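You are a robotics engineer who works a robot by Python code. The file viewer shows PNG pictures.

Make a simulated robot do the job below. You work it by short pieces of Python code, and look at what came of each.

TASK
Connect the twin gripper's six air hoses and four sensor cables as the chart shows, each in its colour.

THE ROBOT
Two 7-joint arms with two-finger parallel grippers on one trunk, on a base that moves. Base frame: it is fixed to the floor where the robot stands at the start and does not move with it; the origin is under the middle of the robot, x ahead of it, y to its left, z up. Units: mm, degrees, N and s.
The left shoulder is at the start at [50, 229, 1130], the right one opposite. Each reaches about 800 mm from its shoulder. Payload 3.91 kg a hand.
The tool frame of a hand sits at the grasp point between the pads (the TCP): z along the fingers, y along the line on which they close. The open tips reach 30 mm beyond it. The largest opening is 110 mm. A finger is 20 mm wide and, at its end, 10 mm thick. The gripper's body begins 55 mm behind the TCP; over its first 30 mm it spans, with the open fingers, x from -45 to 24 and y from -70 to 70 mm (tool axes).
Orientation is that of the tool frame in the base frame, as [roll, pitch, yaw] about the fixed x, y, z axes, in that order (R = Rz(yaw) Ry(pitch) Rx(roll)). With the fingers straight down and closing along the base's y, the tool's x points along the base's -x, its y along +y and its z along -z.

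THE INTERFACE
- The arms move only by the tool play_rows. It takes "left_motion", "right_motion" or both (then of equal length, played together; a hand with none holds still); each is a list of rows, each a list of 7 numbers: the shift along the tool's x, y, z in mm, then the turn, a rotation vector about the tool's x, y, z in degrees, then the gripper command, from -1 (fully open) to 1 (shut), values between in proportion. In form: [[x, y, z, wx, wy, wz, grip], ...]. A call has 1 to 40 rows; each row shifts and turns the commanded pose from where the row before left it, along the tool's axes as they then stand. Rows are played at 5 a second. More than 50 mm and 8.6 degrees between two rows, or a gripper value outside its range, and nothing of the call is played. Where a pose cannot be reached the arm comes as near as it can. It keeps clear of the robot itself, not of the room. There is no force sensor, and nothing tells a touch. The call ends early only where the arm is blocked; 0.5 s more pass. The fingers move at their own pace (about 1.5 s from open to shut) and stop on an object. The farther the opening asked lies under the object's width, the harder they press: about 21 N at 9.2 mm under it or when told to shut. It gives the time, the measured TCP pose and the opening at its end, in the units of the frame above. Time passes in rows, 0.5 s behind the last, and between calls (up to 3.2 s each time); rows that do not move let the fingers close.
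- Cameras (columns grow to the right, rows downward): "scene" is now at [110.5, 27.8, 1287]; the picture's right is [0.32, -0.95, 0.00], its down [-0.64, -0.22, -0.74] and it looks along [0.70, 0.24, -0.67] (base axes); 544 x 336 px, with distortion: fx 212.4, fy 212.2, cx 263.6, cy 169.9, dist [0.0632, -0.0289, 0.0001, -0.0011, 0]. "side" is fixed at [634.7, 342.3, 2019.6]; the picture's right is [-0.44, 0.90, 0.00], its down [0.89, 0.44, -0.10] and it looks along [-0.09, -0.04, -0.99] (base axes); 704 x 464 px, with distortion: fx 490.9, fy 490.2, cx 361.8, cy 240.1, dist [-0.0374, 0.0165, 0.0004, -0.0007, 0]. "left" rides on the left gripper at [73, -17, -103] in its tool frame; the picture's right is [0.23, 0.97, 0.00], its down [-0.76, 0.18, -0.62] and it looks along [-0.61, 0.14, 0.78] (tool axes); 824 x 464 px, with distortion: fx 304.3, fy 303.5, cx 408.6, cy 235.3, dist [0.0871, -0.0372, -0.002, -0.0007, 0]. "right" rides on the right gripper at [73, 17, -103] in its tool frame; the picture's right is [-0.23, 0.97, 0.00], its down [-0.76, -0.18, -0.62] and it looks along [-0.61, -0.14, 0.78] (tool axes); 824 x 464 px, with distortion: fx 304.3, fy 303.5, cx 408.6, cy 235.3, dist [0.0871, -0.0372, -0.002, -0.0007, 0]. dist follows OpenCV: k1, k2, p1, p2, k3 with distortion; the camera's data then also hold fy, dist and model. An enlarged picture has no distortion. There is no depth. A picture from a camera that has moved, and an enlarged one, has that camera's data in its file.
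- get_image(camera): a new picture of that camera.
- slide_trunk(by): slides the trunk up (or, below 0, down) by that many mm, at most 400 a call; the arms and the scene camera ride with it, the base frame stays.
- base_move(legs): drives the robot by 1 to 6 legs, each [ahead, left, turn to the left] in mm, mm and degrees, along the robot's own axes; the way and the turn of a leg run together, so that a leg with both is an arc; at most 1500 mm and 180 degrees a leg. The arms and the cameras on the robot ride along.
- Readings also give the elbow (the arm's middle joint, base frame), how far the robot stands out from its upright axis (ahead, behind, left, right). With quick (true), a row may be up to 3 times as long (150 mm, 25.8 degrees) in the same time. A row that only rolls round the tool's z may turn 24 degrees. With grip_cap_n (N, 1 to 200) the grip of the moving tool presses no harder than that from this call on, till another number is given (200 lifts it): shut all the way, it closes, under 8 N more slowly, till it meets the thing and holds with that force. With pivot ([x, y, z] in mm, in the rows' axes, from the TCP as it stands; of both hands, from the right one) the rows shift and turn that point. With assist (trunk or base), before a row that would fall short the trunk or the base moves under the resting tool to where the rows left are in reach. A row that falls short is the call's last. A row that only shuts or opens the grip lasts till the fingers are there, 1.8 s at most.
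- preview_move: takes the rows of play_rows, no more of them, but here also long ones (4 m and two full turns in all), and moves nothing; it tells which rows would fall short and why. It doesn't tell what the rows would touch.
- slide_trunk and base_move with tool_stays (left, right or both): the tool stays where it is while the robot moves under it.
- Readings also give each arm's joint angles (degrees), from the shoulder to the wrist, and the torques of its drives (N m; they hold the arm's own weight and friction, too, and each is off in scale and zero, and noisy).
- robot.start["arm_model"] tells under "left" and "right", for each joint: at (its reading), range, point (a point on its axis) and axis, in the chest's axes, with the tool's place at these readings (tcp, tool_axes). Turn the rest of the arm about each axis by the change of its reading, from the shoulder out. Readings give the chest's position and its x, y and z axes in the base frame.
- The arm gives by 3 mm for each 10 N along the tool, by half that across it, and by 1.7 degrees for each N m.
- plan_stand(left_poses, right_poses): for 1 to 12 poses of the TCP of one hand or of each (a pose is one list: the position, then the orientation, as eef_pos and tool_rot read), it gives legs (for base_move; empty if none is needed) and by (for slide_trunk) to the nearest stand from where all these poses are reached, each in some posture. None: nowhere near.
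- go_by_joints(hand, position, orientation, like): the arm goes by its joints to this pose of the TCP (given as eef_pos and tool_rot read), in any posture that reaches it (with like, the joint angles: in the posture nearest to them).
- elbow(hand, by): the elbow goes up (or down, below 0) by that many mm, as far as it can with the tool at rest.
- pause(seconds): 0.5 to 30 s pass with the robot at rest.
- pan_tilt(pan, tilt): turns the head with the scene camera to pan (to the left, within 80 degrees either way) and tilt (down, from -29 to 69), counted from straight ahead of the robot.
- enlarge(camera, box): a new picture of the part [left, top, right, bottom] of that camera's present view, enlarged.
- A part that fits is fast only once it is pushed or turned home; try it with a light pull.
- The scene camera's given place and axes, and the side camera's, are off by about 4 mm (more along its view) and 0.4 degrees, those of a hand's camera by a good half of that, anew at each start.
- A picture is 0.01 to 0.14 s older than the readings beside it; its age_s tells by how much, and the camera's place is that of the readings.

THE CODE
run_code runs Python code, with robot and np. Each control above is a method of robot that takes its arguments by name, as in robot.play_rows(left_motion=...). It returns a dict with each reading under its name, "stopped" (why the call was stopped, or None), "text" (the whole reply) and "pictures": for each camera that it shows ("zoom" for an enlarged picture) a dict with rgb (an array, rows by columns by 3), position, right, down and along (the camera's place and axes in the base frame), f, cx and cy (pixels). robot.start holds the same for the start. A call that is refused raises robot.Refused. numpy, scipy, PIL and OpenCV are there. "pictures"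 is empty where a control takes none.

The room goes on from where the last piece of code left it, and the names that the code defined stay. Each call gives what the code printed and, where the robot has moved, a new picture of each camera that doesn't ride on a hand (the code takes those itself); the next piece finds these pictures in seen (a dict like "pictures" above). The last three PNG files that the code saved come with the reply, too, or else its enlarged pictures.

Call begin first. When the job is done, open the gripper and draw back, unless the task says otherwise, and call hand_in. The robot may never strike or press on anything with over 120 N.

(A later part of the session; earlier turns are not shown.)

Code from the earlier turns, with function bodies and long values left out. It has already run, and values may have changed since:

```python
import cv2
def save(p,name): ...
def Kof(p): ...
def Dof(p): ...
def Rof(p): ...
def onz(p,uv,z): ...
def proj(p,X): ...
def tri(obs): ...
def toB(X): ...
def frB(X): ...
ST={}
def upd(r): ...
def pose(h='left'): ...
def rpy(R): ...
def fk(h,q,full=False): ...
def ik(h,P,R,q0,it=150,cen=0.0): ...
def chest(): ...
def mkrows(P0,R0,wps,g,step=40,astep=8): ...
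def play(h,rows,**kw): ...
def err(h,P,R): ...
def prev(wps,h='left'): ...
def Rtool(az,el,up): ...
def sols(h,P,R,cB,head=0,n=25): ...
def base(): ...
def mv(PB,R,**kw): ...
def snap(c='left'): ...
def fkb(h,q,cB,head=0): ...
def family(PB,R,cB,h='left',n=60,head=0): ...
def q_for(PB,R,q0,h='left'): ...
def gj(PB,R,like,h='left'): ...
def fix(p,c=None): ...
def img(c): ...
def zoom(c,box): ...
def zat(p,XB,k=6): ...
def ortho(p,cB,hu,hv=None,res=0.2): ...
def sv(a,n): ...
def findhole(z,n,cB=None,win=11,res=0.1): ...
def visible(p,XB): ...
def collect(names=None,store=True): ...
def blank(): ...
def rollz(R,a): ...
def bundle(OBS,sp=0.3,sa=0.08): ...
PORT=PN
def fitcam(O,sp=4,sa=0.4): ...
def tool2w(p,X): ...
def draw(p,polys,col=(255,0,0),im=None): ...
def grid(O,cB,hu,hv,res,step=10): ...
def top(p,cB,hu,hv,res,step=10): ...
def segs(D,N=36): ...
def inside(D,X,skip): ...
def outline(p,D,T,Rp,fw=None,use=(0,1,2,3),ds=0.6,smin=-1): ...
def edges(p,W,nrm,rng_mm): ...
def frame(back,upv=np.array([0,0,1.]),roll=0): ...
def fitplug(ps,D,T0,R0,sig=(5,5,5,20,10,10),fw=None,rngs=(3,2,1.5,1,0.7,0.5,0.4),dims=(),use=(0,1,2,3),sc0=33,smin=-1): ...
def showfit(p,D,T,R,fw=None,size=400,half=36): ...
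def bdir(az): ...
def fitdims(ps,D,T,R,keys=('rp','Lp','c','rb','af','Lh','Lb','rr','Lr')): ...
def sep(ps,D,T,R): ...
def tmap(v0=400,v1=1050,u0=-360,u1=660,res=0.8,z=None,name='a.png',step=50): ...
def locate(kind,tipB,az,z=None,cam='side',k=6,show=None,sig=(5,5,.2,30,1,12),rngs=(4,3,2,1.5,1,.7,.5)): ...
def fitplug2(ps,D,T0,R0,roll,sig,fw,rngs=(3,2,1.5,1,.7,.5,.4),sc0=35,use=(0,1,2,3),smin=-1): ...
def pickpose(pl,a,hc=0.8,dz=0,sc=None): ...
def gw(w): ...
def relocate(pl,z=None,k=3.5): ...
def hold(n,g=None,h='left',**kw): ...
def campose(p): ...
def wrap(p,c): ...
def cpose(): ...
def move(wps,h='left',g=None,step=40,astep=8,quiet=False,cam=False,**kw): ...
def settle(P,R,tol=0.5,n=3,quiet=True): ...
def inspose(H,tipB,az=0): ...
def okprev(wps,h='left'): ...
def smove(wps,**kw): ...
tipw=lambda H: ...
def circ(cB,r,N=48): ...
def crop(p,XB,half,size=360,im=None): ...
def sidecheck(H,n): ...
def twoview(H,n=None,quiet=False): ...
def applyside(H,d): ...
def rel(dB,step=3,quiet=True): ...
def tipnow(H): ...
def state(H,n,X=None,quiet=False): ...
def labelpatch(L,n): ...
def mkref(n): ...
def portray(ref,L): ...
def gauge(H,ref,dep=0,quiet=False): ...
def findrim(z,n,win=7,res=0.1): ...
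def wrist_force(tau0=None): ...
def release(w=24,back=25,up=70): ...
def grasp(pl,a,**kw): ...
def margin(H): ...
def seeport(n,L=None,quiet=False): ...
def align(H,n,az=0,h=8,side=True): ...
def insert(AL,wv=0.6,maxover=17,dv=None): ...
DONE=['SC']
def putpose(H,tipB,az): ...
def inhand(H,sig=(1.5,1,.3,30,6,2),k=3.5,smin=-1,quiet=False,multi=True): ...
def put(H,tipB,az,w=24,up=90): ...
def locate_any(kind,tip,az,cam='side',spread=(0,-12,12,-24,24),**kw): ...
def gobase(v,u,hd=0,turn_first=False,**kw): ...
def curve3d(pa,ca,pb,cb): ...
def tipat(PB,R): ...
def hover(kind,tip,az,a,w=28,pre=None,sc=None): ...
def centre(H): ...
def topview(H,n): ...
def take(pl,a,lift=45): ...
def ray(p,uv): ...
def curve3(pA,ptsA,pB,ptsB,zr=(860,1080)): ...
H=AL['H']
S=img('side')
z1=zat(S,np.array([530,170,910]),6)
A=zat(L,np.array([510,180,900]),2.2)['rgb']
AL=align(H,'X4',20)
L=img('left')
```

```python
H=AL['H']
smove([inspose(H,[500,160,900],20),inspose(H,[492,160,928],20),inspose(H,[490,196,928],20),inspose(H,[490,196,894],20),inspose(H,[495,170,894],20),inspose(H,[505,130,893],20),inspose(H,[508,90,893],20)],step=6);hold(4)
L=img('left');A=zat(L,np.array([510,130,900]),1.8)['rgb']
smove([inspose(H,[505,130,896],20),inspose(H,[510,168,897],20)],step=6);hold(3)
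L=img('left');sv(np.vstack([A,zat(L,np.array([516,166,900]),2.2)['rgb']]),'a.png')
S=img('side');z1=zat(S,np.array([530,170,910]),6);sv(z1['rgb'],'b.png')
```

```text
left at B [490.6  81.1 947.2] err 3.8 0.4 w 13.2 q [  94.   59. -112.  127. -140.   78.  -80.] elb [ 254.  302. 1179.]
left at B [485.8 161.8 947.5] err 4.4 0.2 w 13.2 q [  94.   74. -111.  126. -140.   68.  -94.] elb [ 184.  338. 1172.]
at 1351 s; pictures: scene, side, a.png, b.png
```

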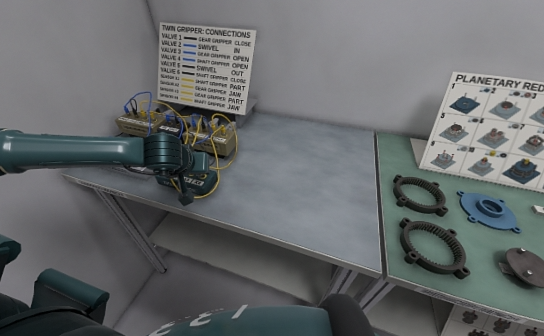

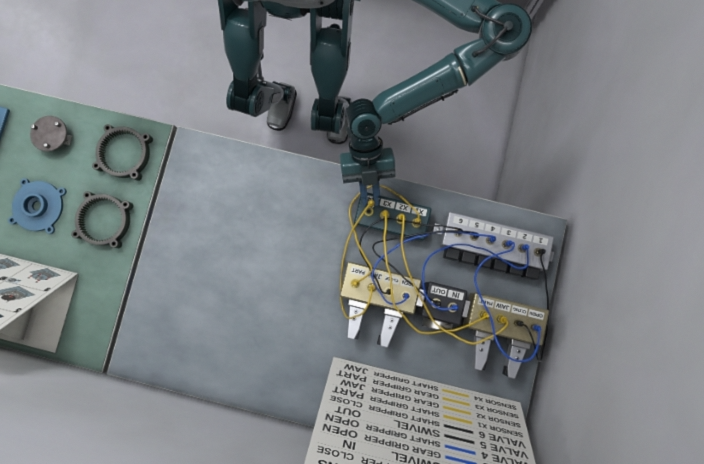

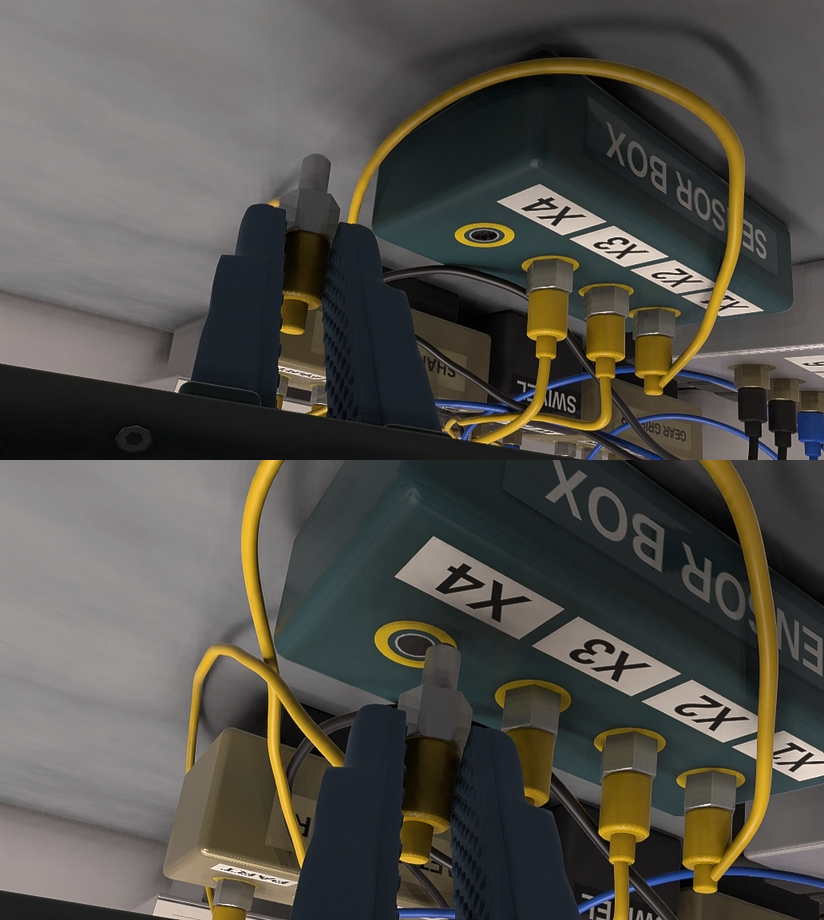

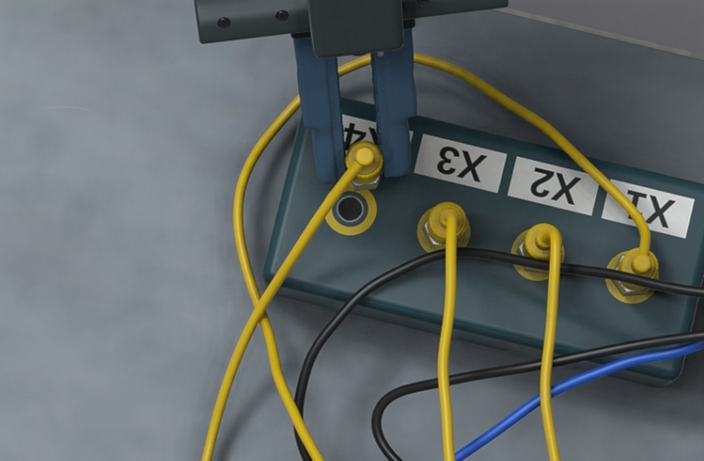

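```python
smove([inspose(H,PORT['X4']+[0,0,14],20)],step=5)
AL=align(H,'X4',20)
```

```text
left at B [496.7 156.9 955.3] err 1.9 0.3 w 13.2 q [  94.   72. -110.  124. -138.   69.  -95.] elb [ 189.  337. 1173.]
in hand: change [0.51 0.   0.03 3.94 3.73 0.33] q 0.80 tip [17.49 -0.19 53.08] axis [ 0.68 -0.01  0.73] w 13.2
port X4 seen off by [0.45 0.35 0.87] score 0.69
tip rel (hand cam) [-3.69 -1.24  7.79] margin 4.4
top view: tip rel [-5.53 -2.39  8.65] vs kinematics [-2.3 -1.5  0. ] q 0.93
at 1352 s; pictures: scene, side, a.png
```

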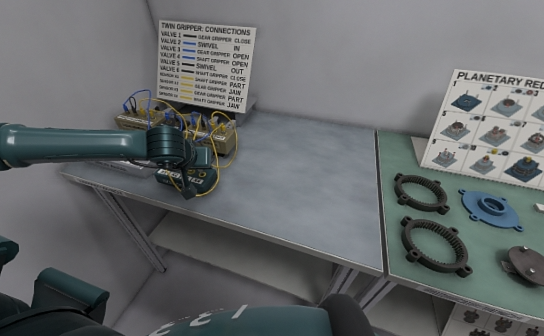

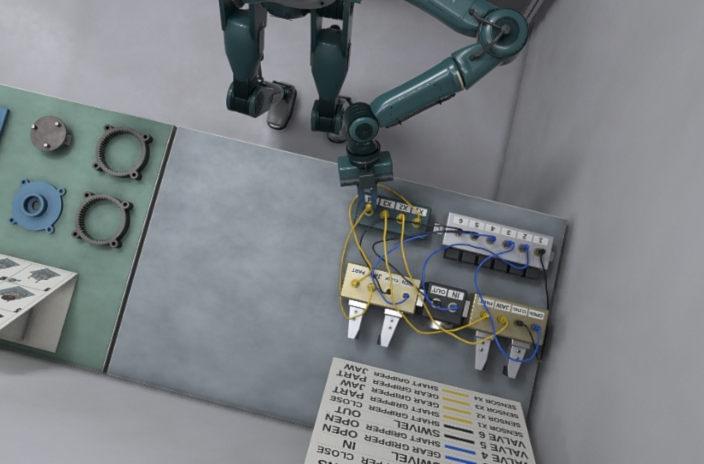

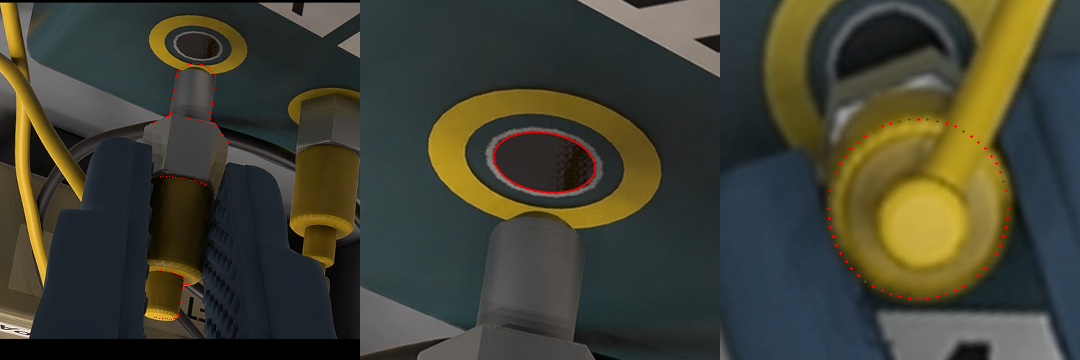

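```python
pa,pb=H['p'],AL['H']['p']
print([ (p['f'],p['cx'],p['cy']) for p in (pa,pb)])
def canon(p):
    s=2400/p['f'];M=np.array([[s,0,300-s*p['cx']],[0,s,1000-s*p['cy']]])
    return cv2.warpAffine(p['rgb'],M,(600,900),flags=cv2.INTER_CUBIC)
A,B=canon(pa),canon(pb)
g=lambda X:np.clip(255*(X/255.)**0.6,0,255).astype('u1')
A,B=g(A),g(B)
C=np.dstack([cv2.cvtColor(A,cv2.COLOR_RGB2GRAY),cv2.cvtColor(B,cv2.COLOR_RGB2GRAY),cv2.cvtColor(B,cv2.COLOR_RGB2GRAY)])
sv(np.hstack([A,B,C])[100:],'a.png')
```

```text
[(1065.7, 403.4, 443.1), (1065.7, 403.4, 443.1)]
at 1352 s; pictures: a.png
```

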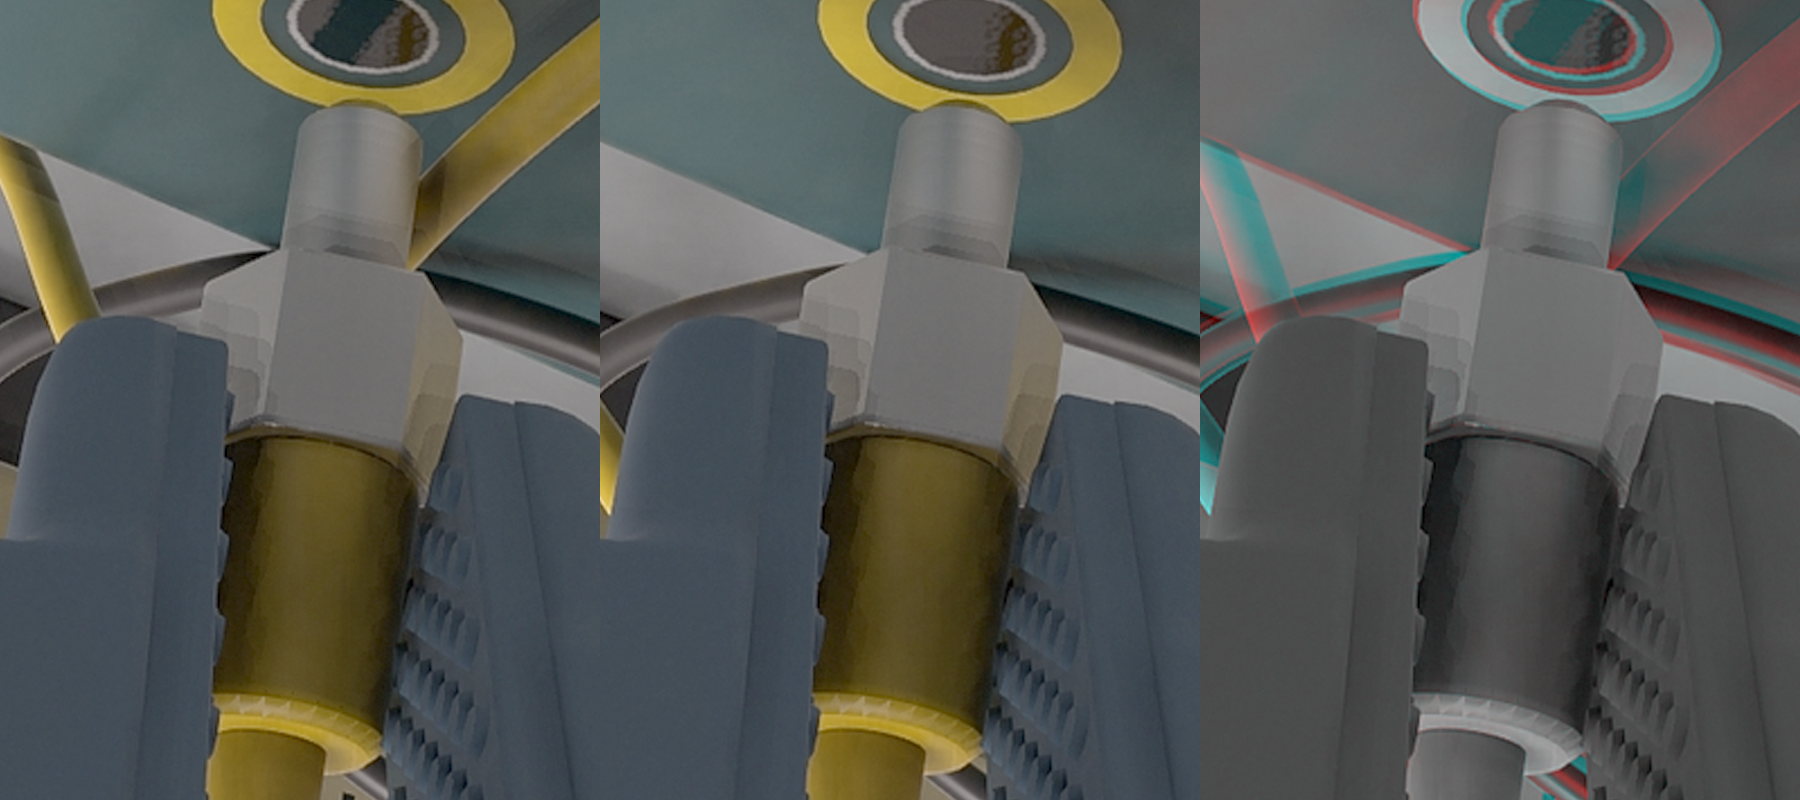

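```python
_inh=inhand
inhand=lambda H,**k:H
try: AL=align(H,'X4',20)
finally: inhand=_inh
dd=AL['ts']-PORT['X4']-(AL['t']-AL['X']);print(dd)
if np.linalg.norm(dd[:2])<3: ok=insert(AL,wv=0.5)
```

```text
port X4 seen off by [0.09 0.41 0.42] score 0.68
tip rel (hand cam) [-0.51 -0.71  6.86] margin 4.4
top view: tip rel [-1.82 -1.4   7.28] vs kinematics [-1.4 -1.1  0. ] q 0.93
[-1.31 -0.69  0.42]
depth -5.5 hole-axis [-0.2   0.38 -0.  ] match 0.99 tilt [1.24 0.65] slip [ 0.4  -0.04  1.64  0.14] q 0.80 w 13.2
cmd,depth,slip,pitch [(-1.5, -0.4, 0.0, 1.4), (2.5, 3.4, 0.0, 1.3), (6.5, 4.5, 0.1, -0.3), (10.5, 8.1, 0.1, -0.4), (13.5, 9.5, 0.1, -0.3), (16.5, 10.4, 0.0, -0.1), (19.5, 13.5, 0.1, -0.8)] tau [2.77, -0.58, 2.71, 0.62, 0.91, -0.4, -0.03]
depth 14.2 hole-axis [ 0.04 -0.08  0.  ] match 0.98 tilt [0.97 0.95] slip [ 0.11  0.02 -0.61  0.31] q 0.94 w 13.2
pull tau [10.24, 1.65, 8.48, 1.2, -0.69, 0.38, -0.09]
SEATED X4
at 1361 s; pictures: scene, side, a.png
```

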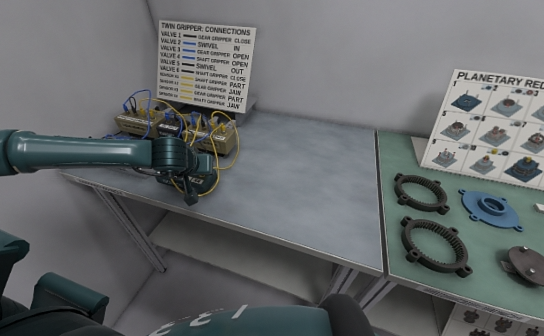

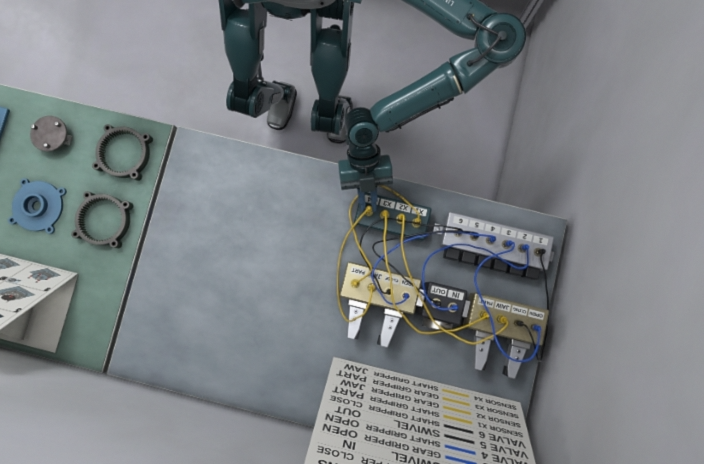

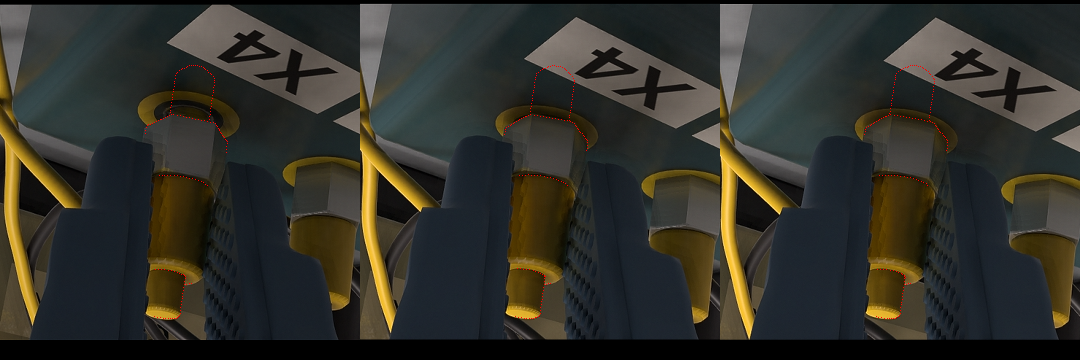

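```python
release(w=25);DONE.append('X4')
smove([(frB((430,190,1050)),Rtool(10,55,False))],step=20,g=-1);hold(3)
L=img('left');A=zat(L,np.array([518,222,905]),2.2)['rgb'];B=zat(L,np.array([688,230,945]),4)['rgb']
sv(np.vstack([A,B]),'b.png')
smove([(frB((380,120,1100)),Rtool(5,60,False))],step=25)
tmap(400,1100,60,660,res=0.55,name='a.png',step=1000)
```

```text
left at B [ 429.1  189.1 1051.6] err 2.1 0.7 w 109.9 q [ 105.   92.  -95.  134. -111.   76. -126.] elb [  90.  358. 1164.]
left at B [ 382.   122.4 1098. ] err 3.7 0.6 w 109.9 q [ 111.   84.  -86.  142.  -96.   90. -118.] elb [ 125.  351. 1184.]
at 1367 s; pictures: scene, side, b.png, a.png
```

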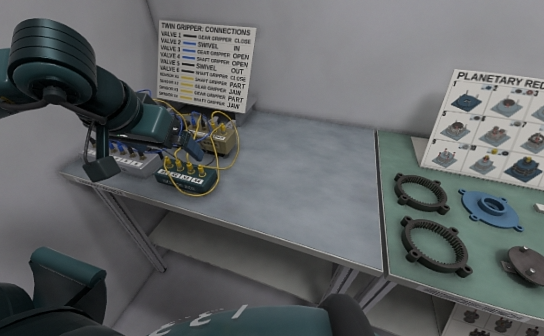

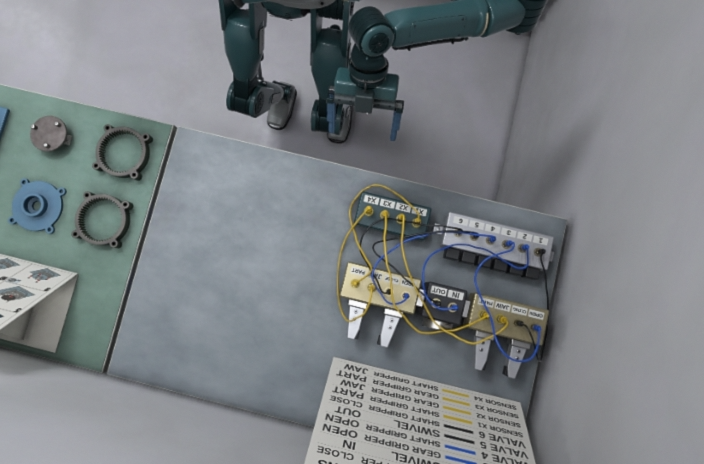

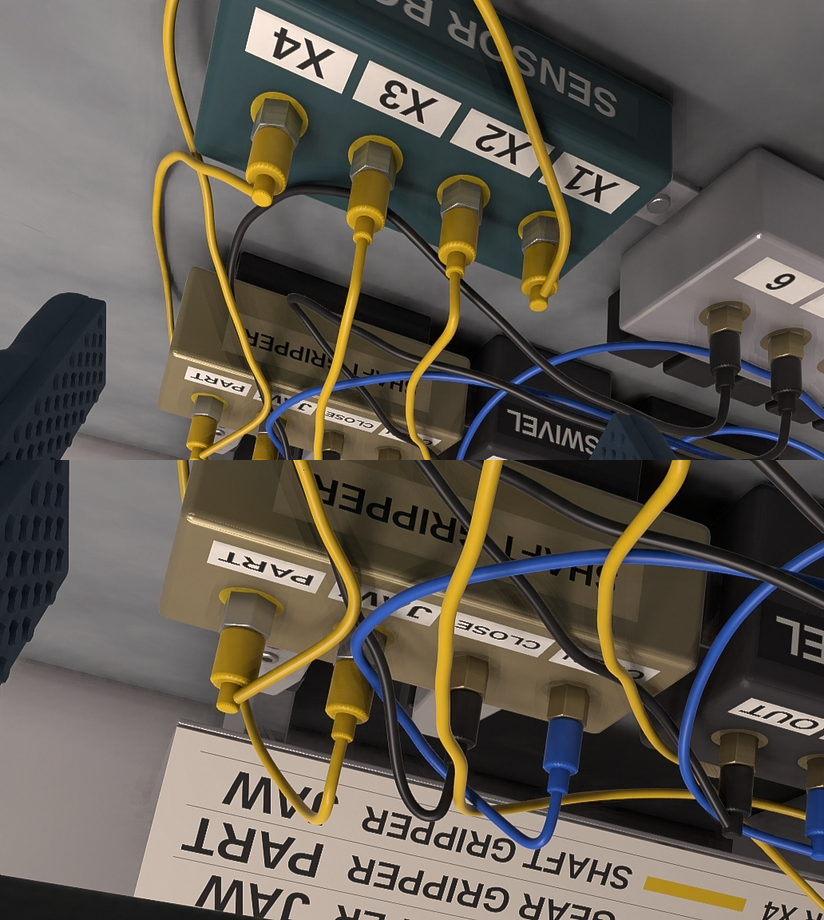

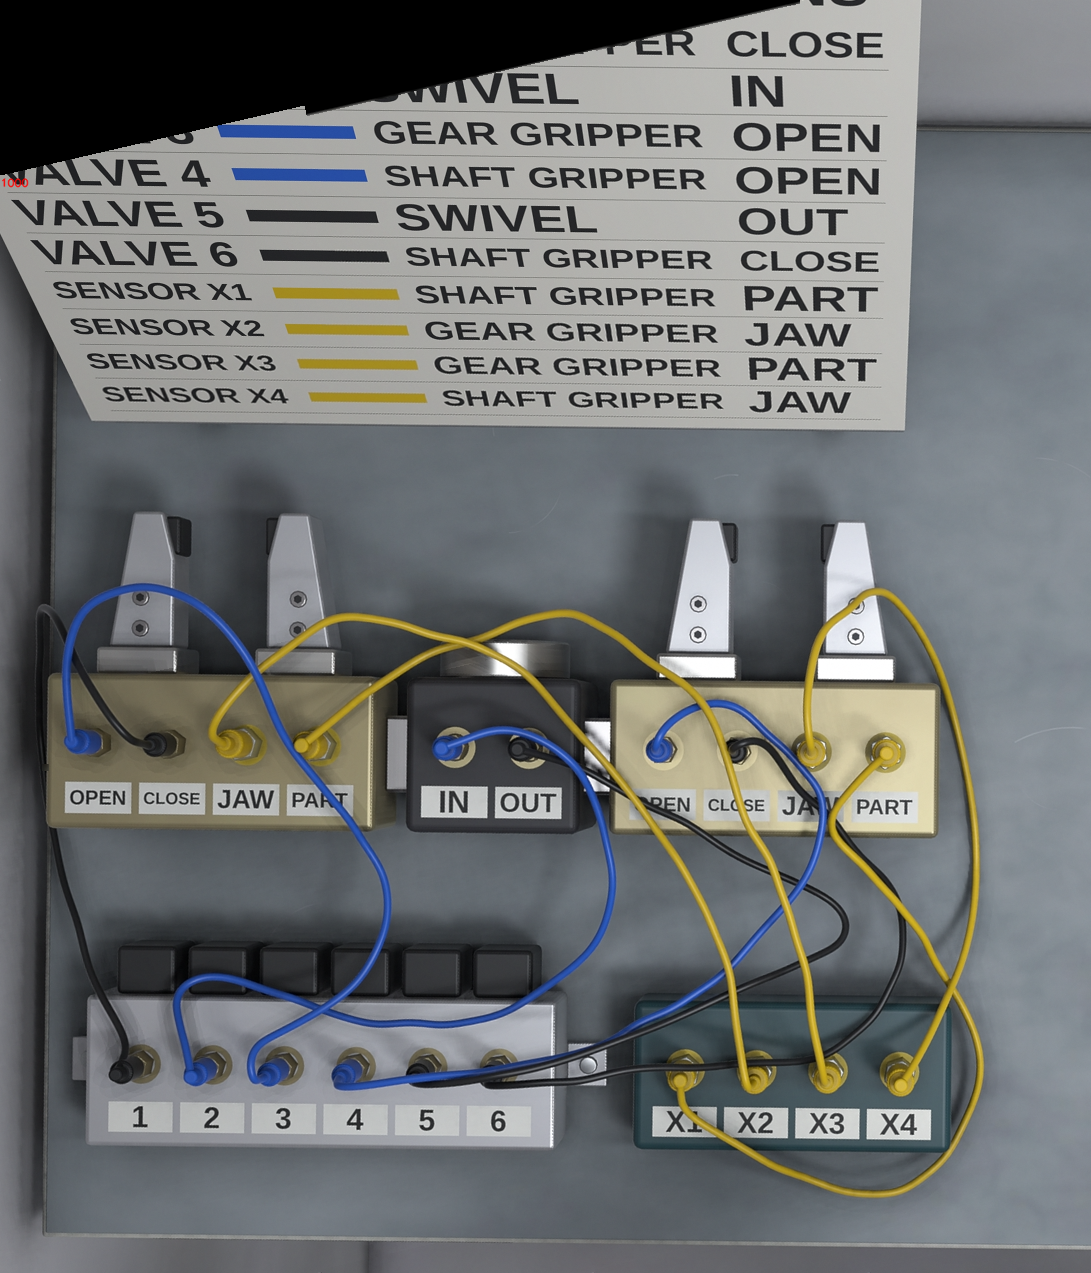

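```python
wp=(frB((420,370,1080)),Rtool(30,55,False))
smove([wp],step=20);hold(2)
L=img('left')
A=zat(L,np.array([520,470,910]),2.2)['rgb'];B=zat(L,np.array([690,520,945]),4.5)['rgb'];C=zat(L,np.array([690,375,945]),5)['rgb'];D=zat(L,np.array([688,235,945]),3.5)['rgb']
r=lambda X:cv2.resize(X,(824,460))[::-1,::-1]
sv(np.vstack([np.hstack([r(A),r(B)]),np.hstack([r(C),r(D)])]),'a.png')
```

```text
left at B [ 419.8  369.2 1080.8] err 1.1 0.5 w 109.9 q [ 107.  101.  -89.  112. -109.   80. -140.] elb [  43.  352. 1145.]
at 1371 s; pictures: scene, side, a.png
```

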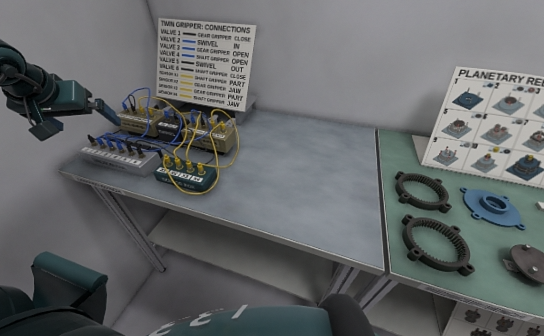

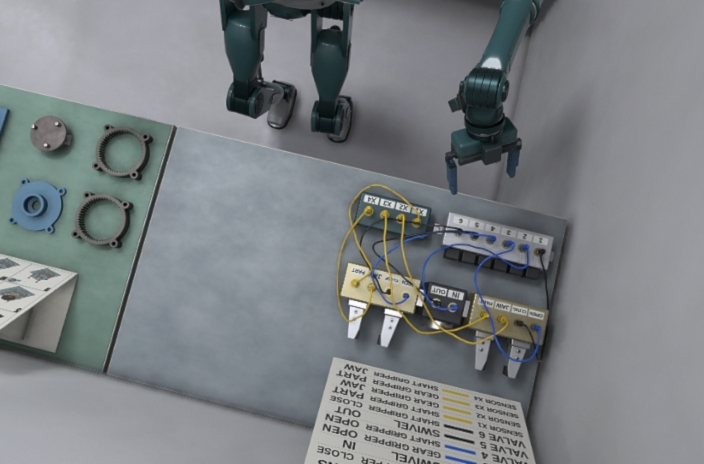

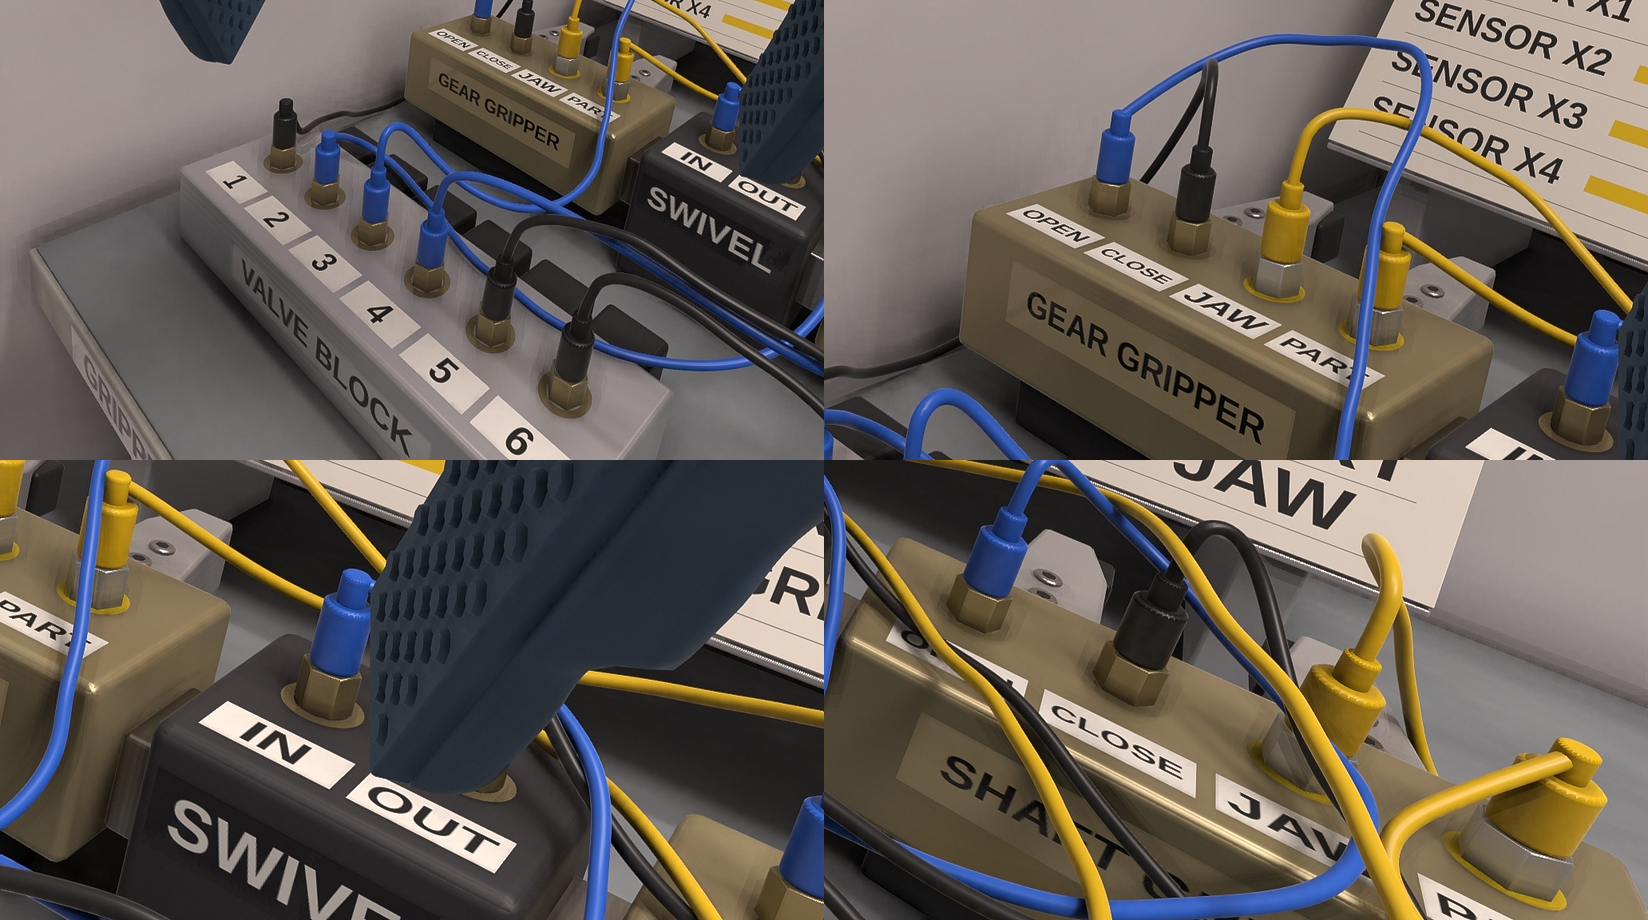

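```python
Sc=img('scene');A=zat(Sc,np.array([900,400,1030]),3.2)['rgb']
smove([(frB((390,150,1130)),Rtool(10,60,False)),(frB((370,20,1150)),Rtool(0,65,False))],step=25,g=-1)
upd(robot.pause(seconds=3))
sv(cv2.resize(A,None,fx=1.6,fy=1.6,interpolation=cv2.INTER_CUBIC),'a.png')
tmap(400,1050,-360,660,res=0.9,name='b.png',step=2000)
print(ST['left_width'],ST['right_width'],toB(pose()[0]),toB(pose('right')[0]))
```

```text
left at B [ 369.3   18.4 1146.3] err 4.1 0.3 w 109.9 q [ 115.   60.  -78.  137.  -81.   98. -102.] elb [ 235.  307. 1241.]
109.9 109.9 [ 369.41   18.72 1146.1 ] [ 287.77 -509.67 1199.1 ]
at 1377 s; pictures: scene, side, a.png, b.png
```

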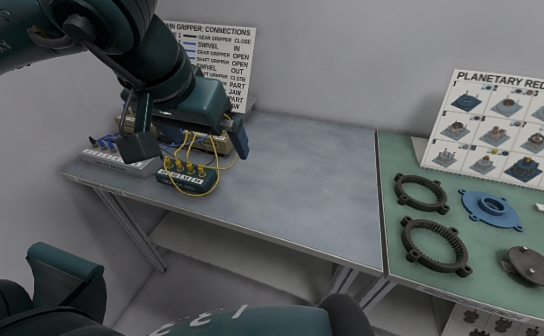

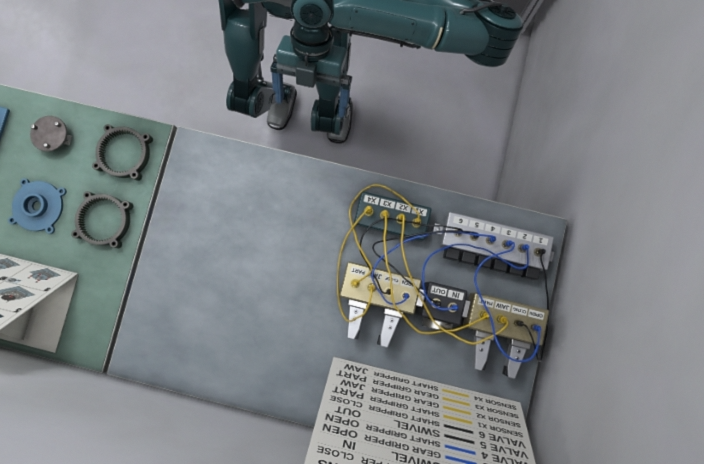

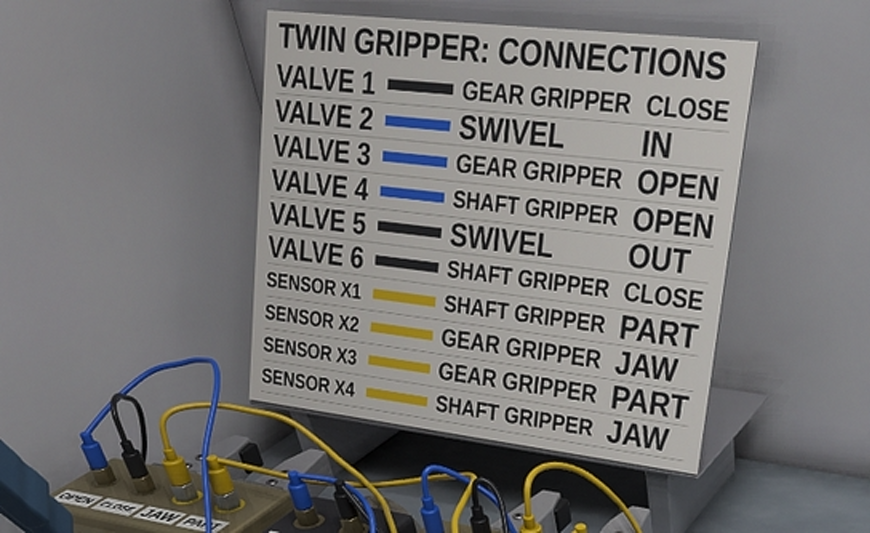

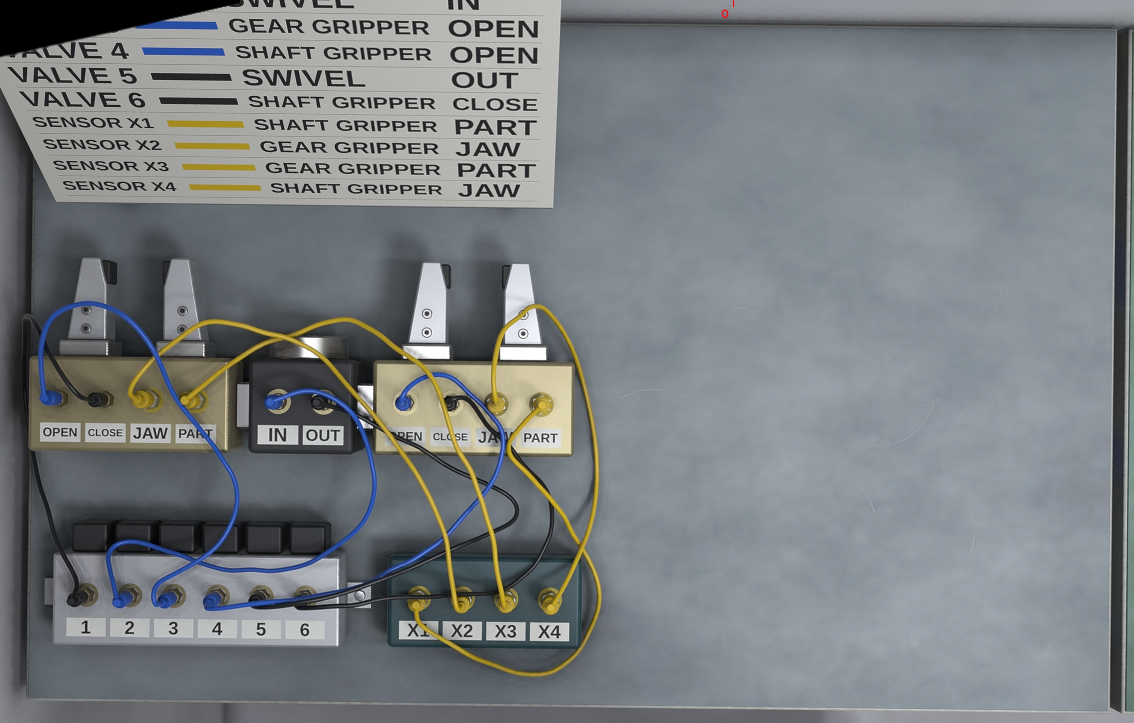

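Request:
hand_in()

```text
Handed in.
```

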